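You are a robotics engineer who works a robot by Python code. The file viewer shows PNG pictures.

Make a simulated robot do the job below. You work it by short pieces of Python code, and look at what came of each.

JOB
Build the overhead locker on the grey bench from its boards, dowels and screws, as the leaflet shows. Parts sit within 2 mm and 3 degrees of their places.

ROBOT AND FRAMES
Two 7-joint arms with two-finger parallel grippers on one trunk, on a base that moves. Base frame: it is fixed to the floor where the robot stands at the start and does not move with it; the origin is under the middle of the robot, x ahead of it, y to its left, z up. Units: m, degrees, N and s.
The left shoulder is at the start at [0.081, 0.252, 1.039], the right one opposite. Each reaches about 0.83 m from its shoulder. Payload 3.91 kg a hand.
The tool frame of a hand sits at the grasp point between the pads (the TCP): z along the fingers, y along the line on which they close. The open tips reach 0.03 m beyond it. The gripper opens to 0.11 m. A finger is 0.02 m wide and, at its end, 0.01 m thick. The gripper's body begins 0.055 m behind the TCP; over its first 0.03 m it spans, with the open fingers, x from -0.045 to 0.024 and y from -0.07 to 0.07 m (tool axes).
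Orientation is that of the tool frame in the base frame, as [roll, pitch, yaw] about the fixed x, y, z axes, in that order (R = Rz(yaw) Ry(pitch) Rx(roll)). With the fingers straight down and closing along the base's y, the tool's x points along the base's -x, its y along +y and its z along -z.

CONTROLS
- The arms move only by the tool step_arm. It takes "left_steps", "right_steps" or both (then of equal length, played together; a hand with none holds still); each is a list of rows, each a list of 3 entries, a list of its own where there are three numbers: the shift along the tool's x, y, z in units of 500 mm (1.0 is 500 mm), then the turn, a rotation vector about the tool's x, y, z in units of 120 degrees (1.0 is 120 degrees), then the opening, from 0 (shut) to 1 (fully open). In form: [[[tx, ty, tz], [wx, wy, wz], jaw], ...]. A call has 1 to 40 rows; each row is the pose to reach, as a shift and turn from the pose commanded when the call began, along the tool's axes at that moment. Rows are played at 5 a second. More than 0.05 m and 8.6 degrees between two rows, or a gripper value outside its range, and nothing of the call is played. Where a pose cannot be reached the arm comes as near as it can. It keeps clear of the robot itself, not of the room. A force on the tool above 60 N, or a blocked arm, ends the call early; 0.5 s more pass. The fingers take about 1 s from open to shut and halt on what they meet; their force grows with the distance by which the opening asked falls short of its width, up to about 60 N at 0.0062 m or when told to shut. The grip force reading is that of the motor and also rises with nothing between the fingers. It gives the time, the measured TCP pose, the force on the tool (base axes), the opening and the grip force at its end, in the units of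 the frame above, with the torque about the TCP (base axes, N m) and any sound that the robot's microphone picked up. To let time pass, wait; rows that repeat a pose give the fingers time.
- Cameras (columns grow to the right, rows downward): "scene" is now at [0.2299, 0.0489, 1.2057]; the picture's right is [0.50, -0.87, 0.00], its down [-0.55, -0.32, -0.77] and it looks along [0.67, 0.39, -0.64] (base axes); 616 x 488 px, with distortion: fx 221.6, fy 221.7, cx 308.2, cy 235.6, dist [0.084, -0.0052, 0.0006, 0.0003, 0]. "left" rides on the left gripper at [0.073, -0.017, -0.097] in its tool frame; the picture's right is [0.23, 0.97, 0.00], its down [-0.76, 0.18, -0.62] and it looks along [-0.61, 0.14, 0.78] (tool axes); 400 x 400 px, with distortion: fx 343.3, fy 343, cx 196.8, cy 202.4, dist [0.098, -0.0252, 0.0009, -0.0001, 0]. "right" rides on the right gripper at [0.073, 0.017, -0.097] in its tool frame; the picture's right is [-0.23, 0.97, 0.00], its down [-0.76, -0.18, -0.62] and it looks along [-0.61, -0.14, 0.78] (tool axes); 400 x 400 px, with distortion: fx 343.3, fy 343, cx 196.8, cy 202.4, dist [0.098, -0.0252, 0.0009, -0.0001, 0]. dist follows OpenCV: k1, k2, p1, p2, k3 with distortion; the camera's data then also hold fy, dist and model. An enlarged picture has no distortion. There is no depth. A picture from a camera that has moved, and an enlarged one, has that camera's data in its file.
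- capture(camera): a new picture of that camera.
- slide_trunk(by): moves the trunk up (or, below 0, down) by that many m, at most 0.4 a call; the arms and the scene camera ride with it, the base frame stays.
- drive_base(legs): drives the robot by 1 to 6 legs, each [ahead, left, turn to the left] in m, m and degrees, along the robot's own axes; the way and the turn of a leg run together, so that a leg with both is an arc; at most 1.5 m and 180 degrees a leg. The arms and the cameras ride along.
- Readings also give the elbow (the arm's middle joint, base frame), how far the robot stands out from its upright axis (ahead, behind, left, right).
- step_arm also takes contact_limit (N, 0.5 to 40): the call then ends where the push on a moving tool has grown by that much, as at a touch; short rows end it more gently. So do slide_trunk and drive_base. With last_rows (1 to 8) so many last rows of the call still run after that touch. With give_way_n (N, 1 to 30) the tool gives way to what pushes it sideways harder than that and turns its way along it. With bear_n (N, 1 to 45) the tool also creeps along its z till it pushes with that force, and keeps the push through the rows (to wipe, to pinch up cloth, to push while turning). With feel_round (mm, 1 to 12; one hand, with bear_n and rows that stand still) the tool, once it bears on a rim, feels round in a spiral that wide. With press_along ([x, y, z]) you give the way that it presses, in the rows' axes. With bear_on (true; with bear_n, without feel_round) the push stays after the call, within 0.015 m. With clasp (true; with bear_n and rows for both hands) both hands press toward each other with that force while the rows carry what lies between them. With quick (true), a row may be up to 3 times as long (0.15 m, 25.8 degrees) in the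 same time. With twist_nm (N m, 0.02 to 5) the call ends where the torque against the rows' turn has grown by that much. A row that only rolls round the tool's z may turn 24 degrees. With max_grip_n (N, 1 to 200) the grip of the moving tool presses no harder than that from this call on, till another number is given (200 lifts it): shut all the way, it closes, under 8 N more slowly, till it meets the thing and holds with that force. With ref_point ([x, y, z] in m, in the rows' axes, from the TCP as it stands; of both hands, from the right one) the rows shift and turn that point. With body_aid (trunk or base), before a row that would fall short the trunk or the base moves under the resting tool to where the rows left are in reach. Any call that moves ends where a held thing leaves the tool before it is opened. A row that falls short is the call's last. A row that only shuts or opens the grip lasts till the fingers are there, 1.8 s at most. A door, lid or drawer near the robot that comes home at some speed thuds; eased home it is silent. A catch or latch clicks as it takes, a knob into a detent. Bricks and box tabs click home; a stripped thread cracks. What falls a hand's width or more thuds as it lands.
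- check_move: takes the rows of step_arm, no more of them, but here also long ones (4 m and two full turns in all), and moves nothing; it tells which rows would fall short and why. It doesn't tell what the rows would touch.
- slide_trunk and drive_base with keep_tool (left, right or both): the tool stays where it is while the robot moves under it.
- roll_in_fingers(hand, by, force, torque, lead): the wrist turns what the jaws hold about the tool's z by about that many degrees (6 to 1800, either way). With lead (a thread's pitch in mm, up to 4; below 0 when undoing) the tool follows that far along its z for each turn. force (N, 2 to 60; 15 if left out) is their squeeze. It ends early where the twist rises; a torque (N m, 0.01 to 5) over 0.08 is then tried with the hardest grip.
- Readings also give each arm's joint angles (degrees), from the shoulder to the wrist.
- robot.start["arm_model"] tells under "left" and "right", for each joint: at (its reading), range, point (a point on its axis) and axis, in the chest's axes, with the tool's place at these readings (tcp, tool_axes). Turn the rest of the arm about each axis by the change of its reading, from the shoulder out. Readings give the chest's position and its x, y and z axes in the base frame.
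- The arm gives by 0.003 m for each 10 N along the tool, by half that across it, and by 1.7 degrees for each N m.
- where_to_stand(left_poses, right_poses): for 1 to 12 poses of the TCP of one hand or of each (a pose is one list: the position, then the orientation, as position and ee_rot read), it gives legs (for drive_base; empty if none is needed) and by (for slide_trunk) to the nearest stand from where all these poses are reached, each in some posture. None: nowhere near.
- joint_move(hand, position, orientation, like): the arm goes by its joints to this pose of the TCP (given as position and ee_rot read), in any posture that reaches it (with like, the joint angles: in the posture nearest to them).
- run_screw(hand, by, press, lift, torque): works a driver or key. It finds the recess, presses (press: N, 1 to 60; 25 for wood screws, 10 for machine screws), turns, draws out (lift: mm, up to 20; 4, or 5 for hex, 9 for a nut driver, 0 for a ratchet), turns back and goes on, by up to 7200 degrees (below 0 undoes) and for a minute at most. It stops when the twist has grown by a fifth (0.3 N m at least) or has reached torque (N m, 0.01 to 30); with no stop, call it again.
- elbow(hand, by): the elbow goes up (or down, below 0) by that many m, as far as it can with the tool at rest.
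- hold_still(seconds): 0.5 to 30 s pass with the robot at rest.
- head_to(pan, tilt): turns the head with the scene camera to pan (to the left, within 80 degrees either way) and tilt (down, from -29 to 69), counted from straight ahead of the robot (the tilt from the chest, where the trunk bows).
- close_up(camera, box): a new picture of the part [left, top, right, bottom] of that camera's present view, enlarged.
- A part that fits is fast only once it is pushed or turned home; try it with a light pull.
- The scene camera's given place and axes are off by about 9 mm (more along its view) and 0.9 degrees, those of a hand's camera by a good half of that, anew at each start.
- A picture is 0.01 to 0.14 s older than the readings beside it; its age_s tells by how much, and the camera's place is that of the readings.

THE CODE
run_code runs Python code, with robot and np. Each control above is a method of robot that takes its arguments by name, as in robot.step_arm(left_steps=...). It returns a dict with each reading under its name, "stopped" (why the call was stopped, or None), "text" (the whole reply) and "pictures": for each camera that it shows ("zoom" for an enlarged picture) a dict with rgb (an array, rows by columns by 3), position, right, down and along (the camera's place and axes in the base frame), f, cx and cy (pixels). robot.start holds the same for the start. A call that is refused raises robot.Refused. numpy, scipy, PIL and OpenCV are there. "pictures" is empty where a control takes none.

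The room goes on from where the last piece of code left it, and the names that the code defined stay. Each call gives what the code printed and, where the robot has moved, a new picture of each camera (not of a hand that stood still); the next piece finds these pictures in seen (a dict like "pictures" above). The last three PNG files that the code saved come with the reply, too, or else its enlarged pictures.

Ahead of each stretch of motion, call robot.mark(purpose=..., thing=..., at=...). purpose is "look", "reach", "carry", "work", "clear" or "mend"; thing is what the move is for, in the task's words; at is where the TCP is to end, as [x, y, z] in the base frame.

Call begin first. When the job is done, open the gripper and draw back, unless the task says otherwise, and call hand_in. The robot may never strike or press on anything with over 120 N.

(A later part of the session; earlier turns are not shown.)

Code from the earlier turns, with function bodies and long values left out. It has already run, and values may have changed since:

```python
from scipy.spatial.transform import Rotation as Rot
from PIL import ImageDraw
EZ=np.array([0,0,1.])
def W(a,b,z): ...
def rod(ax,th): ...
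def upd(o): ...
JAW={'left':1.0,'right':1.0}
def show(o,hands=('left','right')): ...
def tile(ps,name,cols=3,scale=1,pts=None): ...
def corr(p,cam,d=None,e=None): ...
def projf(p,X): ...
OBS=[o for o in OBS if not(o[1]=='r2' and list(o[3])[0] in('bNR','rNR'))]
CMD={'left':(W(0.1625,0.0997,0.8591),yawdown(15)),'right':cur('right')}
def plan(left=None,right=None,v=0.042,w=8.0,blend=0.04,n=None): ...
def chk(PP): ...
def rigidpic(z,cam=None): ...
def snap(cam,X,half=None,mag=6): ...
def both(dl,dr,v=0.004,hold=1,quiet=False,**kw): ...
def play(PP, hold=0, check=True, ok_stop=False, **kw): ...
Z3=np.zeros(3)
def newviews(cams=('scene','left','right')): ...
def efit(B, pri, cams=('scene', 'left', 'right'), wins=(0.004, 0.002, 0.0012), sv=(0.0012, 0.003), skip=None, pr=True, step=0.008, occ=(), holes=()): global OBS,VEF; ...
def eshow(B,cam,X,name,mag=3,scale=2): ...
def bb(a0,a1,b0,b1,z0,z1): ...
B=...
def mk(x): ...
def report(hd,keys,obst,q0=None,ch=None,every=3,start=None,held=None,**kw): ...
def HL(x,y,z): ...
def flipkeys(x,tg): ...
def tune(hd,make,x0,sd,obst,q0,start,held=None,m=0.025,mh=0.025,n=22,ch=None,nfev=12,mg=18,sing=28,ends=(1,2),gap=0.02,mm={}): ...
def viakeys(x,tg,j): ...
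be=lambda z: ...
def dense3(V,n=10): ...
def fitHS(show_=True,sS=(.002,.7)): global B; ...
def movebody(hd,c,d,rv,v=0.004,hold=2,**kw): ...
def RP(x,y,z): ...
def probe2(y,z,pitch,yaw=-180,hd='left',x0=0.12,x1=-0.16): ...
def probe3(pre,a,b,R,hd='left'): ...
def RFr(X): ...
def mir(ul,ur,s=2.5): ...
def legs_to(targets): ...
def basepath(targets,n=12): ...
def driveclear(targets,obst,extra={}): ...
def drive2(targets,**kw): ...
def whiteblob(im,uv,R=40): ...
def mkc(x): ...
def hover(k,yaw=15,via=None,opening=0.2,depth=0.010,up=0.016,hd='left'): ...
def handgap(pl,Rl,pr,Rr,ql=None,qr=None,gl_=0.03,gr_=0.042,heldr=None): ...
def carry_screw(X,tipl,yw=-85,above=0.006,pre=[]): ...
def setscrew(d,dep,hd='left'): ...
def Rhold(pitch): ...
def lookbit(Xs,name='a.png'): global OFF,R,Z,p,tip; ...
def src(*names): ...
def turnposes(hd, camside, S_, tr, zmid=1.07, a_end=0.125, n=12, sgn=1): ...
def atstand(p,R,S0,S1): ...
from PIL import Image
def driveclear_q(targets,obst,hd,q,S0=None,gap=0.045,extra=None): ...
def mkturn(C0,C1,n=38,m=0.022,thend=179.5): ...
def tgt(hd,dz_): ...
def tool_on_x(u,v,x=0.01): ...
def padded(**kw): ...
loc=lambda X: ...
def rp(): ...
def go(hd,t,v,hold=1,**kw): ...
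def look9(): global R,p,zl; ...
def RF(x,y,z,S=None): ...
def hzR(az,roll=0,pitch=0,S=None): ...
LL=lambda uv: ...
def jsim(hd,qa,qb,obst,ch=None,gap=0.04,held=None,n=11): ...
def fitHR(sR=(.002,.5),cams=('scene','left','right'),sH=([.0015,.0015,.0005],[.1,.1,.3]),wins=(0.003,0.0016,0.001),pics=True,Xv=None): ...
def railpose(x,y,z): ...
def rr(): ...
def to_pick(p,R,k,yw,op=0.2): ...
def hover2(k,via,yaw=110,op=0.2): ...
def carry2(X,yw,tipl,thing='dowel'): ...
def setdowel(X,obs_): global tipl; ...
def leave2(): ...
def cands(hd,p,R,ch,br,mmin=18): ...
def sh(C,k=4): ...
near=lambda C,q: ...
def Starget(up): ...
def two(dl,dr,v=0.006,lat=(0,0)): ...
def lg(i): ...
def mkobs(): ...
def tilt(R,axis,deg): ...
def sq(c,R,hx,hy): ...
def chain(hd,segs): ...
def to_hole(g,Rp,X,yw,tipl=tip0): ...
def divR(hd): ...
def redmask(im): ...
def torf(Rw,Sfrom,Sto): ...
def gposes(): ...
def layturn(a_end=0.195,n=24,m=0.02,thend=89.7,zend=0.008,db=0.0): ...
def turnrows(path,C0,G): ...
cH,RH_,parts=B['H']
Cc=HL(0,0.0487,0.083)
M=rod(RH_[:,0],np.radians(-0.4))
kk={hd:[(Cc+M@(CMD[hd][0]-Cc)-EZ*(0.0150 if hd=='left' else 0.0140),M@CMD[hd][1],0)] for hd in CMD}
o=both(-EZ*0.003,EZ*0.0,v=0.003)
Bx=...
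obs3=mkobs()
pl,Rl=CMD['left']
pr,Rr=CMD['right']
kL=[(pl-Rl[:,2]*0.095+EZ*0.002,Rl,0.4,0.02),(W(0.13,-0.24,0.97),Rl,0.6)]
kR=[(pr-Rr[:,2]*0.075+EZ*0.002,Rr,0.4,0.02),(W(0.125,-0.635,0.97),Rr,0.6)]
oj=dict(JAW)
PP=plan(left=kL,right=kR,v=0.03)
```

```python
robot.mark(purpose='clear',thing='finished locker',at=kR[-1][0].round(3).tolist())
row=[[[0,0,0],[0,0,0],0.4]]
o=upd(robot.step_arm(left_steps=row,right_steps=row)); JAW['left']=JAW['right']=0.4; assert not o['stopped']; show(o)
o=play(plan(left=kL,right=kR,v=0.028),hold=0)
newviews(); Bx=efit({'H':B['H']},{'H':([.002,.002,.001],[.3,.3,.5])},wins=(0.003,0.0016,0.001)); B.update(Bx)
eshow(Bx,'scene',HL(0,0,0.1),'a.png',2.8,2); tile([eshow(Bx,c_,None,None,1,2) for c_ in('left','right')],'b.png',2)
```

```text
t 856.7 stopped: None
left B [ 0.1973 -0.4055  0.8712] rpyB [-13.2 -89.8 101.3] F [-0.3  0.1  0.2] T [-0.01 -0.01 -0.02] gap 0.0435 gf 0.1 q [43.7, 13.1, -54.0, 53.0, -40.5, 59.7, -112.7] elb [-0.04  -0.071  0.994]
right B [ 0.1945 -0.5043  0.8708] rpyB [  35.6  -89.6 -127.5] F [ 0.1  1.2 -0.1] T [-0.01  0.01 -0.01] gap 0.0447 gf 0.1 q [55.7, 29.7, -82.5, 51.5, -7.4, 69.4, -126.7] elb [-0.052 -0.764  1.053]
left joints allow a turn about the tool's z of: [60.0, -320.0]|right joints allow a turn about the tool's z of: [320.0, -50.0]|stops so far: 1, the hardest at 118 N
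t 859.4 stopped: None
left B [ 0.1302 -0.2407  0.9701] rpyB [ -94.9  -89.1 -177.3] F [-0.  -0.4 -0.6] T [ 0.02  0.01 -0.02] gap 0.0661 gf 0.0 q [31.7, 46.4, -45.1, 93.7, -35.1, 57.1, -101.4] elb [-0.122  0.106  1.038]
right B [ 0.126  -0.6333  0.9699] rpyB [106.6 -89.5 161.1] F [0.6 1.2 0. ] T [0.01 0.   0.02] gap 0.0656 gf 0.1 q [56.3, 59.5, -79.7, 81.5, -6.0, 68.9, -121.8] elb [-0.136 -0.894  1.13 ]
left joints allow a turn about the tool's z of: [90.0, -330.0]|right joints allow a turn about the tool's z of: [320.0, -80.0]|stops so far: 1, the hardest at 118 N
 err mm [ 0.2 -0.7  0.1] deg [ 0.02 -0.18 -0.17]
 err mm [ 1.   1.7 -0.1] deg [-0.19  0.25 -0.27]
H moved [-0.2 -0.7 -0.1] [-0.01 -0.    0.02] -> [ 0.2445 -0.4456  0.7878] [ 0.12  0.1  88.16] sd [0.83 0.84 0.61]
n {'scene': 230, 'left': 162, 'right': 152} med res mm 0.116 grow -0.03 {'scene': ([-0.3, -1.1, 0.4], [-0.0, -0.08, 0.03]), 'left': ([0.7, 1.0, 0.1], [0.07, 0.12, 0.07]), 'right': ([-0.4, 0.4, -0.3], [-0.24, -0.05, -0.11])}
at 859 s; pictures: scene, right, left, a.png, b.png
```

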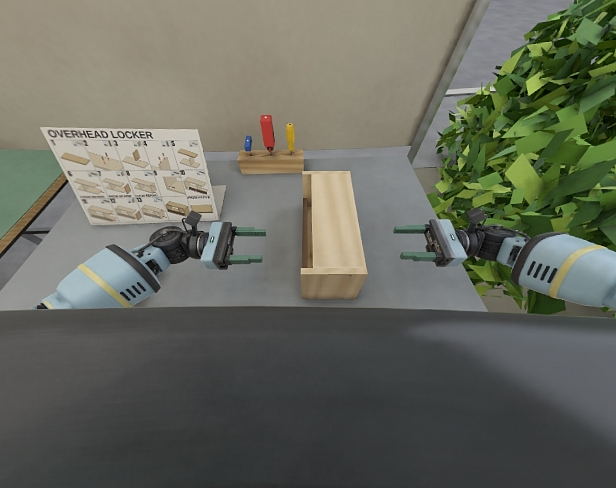

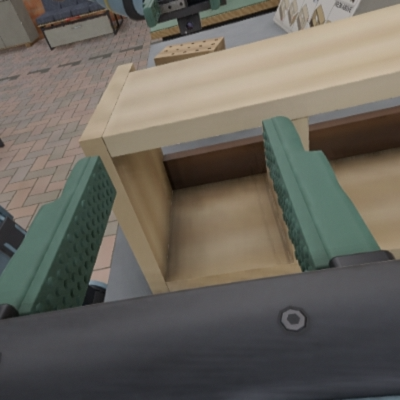

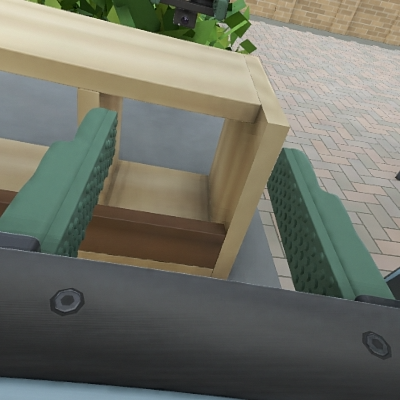

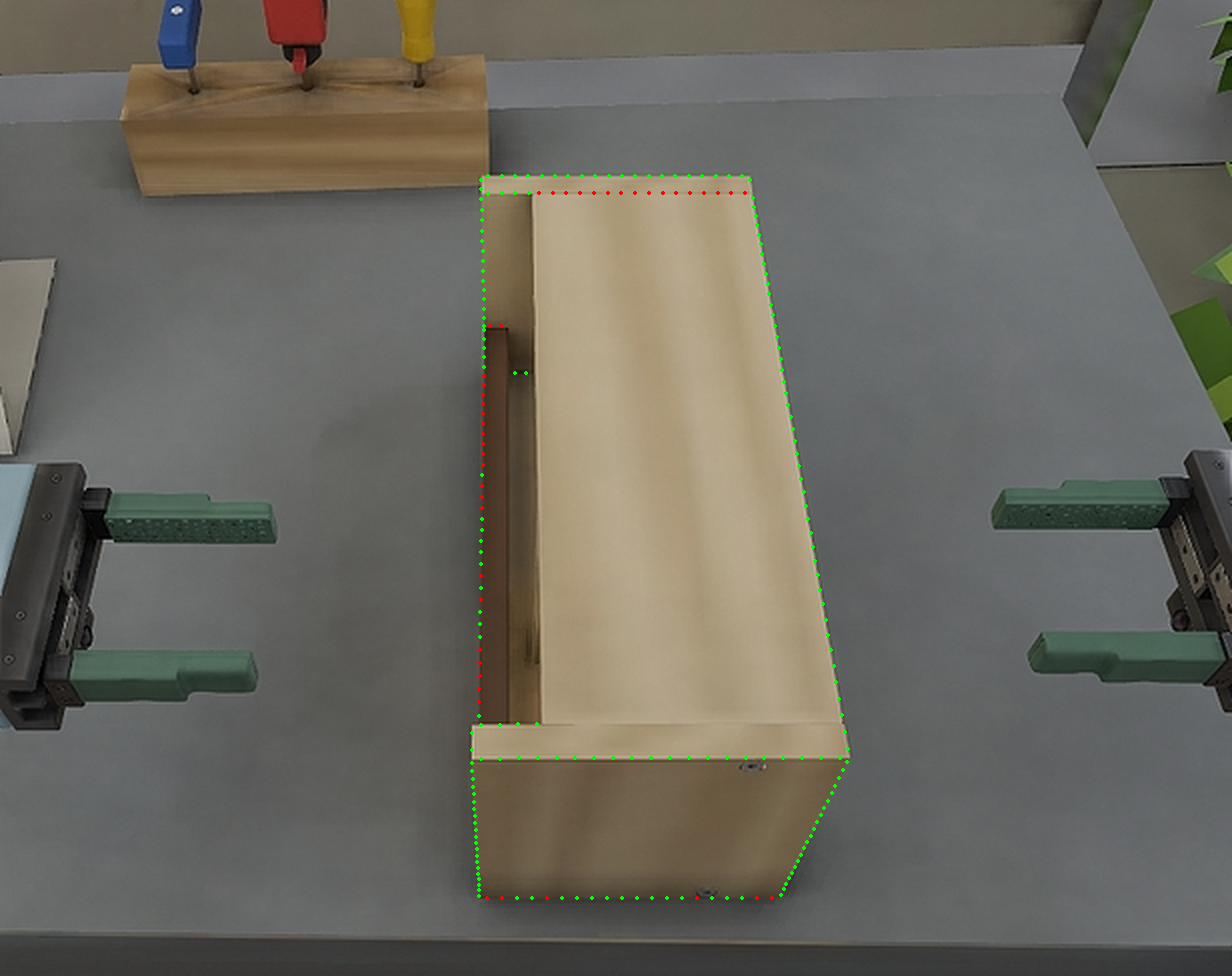

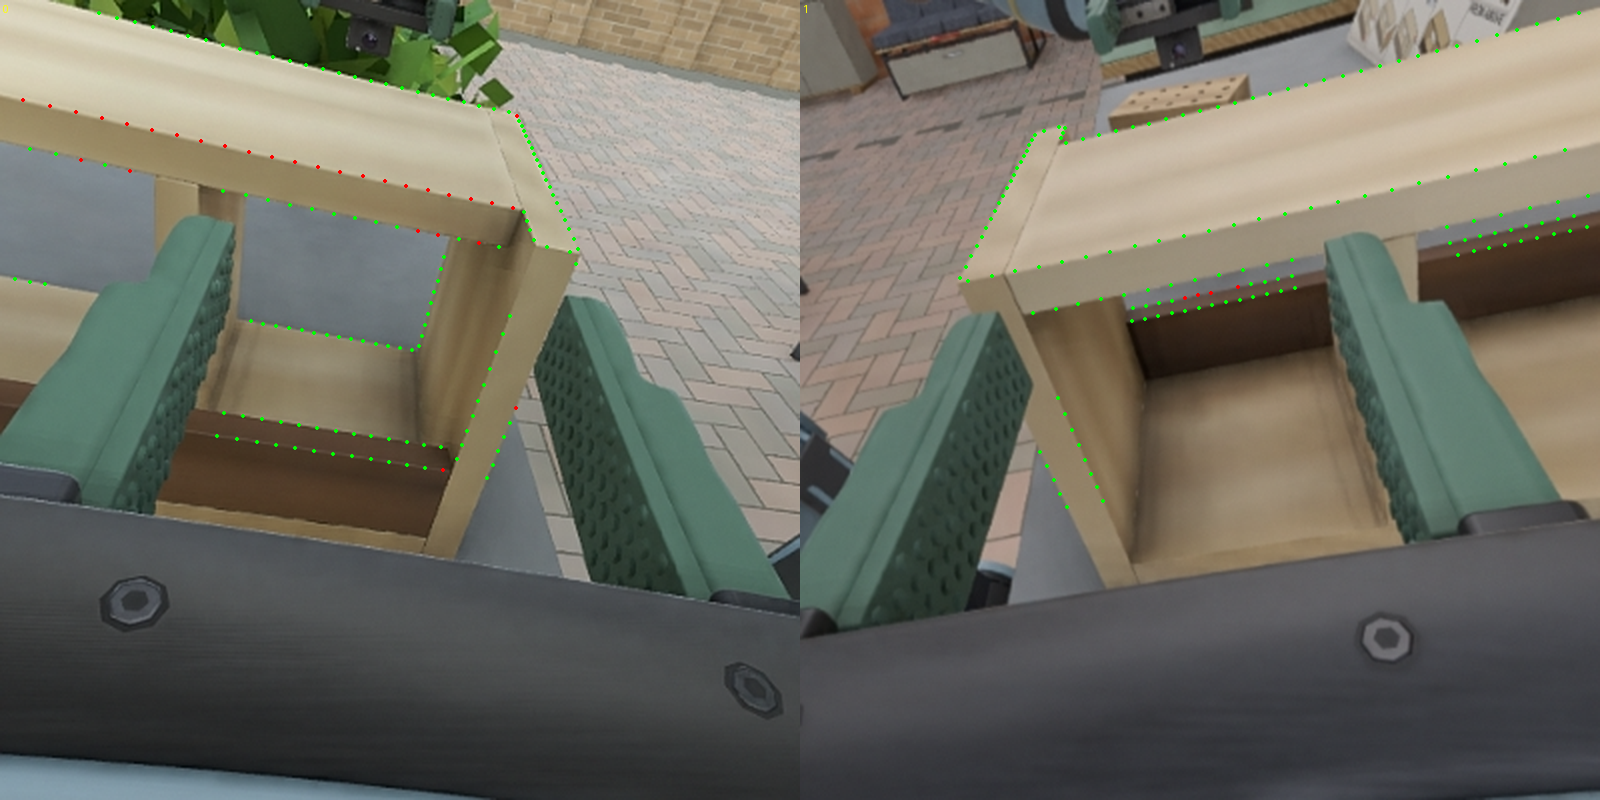

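```python
cH,RH_,parts=B['H']; names=['bottom','divider','top','leftside','rail','rightside']
BB={n:(cH+RH_@c_,RH_,[(Z3,h_)]) for n,(c_,h_) in zip(names,parts)}
Bx=efit(BB,{n:(0.002,1.0) for n in names},wins=(0.002,0.0012,0.001),pr=False,step=0.005)
off={n:RH_.T@(Bx[n][0]-BB[n][0])*1e3 for n in names}; ref=np.mean([off[n] for n in('top','rightside','rail')],0)
for i,n in enumerate(names): print(n,(off[n]-ref).round(1),np.degrees(Rot.from_matrix(RH_.T@Bx[n][1]).as_rotvec()).round(2),sum(o_['b']==n for o_ in OBS))
z=robot.close_up(camera='scene',box=[135,150,235,230])
z=robot.close_up(camera='scene',box=[70,235,170,315])
z=robot.close_up(camera='scene',box=[225,105,325,185])
```

```text
bottom [-0.5 -0.1 -0.2] [ 0.    0.14 -0.22] 30
divider [-0.2 -0.6 -0.2] [0. 0. 0.] 0
top [ 0.4 -0.3 -0.1] [-0.1  -0.02 -0.06] 308
leftside [-0.3  0.1  0.1] [-0.26  0.02 -0.21] 64
rail [-0.7  1.2  0.2] [-0.11  0.51 -0.07] 168
rightside [ 0.4 -0.9 -0.1] [-0.15 -0.1  -0.1 ] 320
at 859 s; pictures: 2486_zoom.png, 2487_zoom.png, 2488_zoom.png
```

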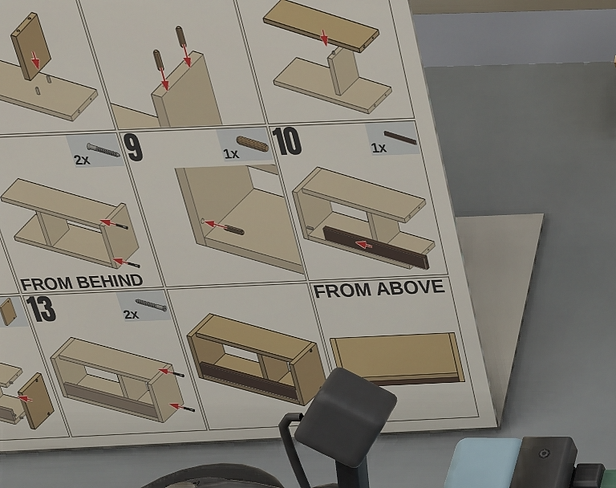

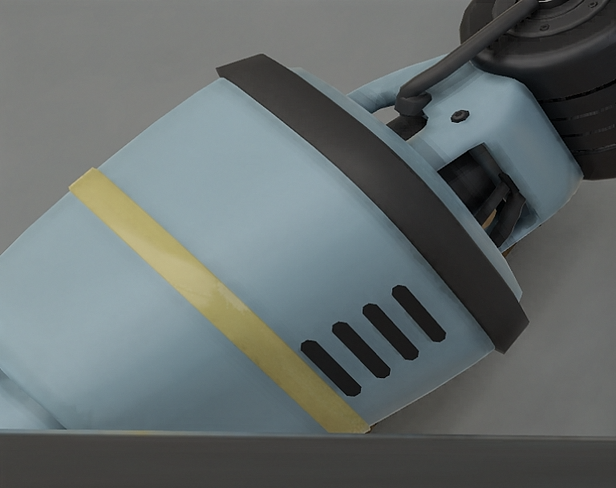

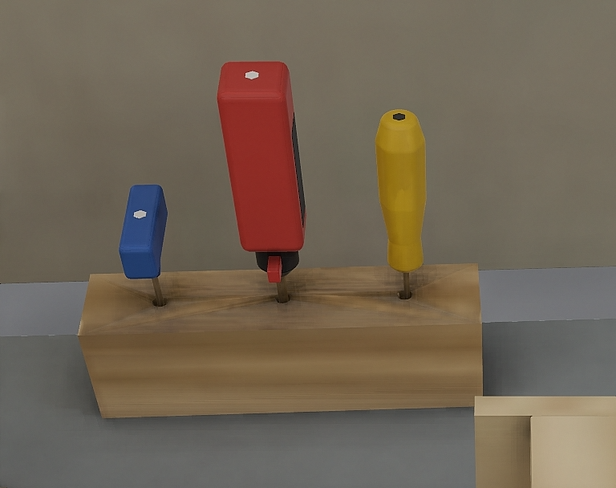

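```python
ims=[]
for cam,x in(('left',0.05),('right',-0.08)):
    Xc=HL(x,0.0487,0.14); z=rigidpic(snap(cam,Xc,mag=4),cam)
    q=corr(z,cam,None,VEF.get(cam)); im=Image.fromarray(z['rgb']).resize((800,800),Image.LANCZOS); D=ImageDraw.Draw(im)
    P_=np.array([HL(x,0.0487+s*0.008,zz) for s in(-1,1) for zz in np.arange(0.146,0.1,-0.004)]+[HL(x,yy,0.146) for yy in np.arange(0.02,0.08,0.004)])
    for u,v in (projf(q,P_)+.5)*2-.5: D.ellipse([u-1.5,v-1.5,u+1.5,v+1.5],fill=(0,255,0))
    print(cam,round(2*z['f']/((Xc-q['position'])@q['along'])/1e3,1),'px/mm'); ims.append({'rgb':np.array(im)})
tile(ims,'a.png',2)
```

```text
left 11.0 px/mm
right 12.3 px/mm
at 859 s; pictures: a.png
```

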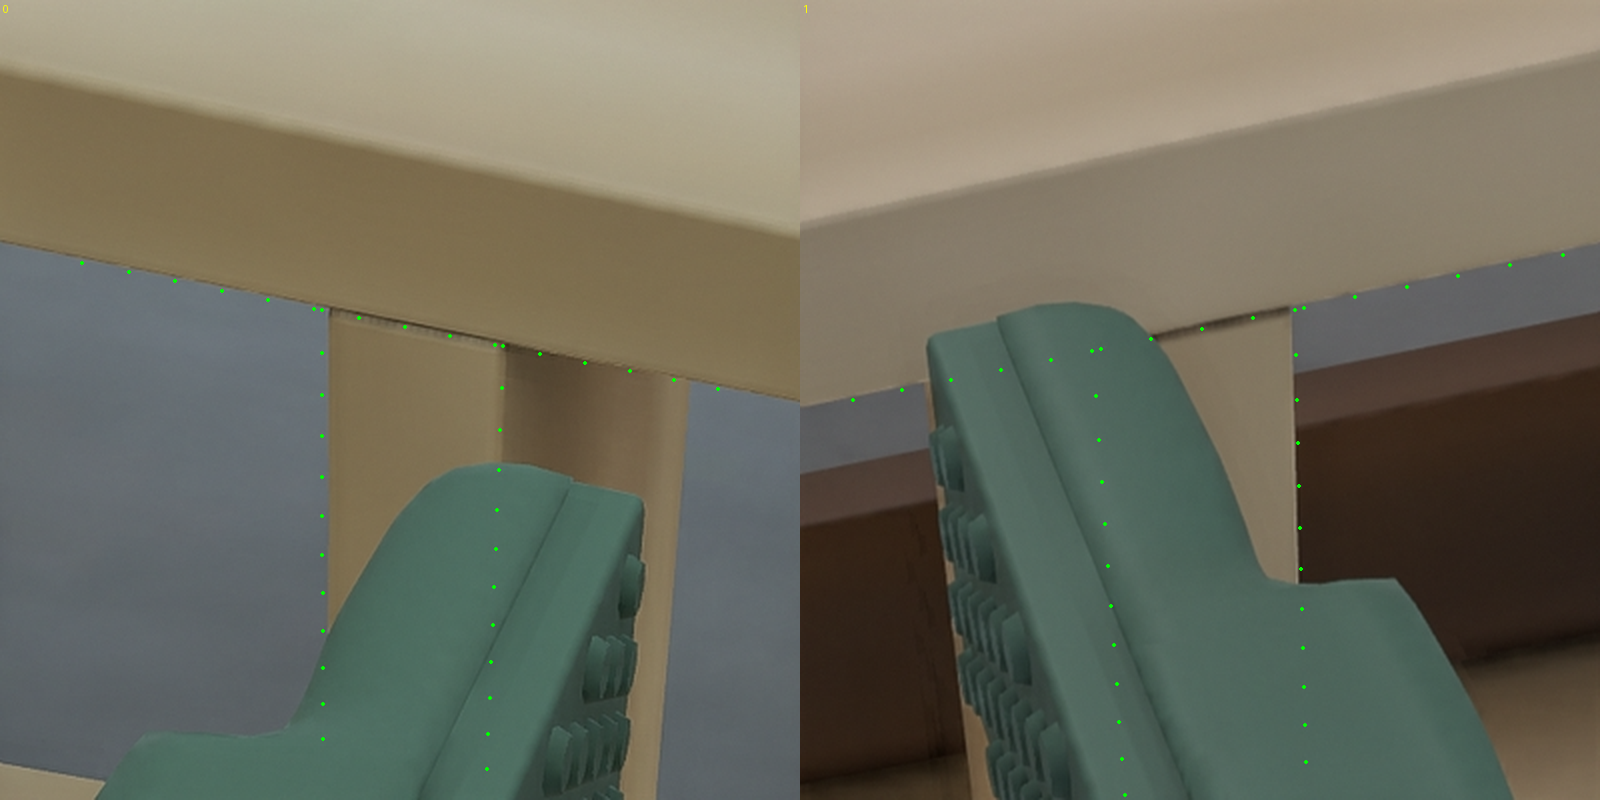

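Request:
hand_in()

```text
Handed in.
```

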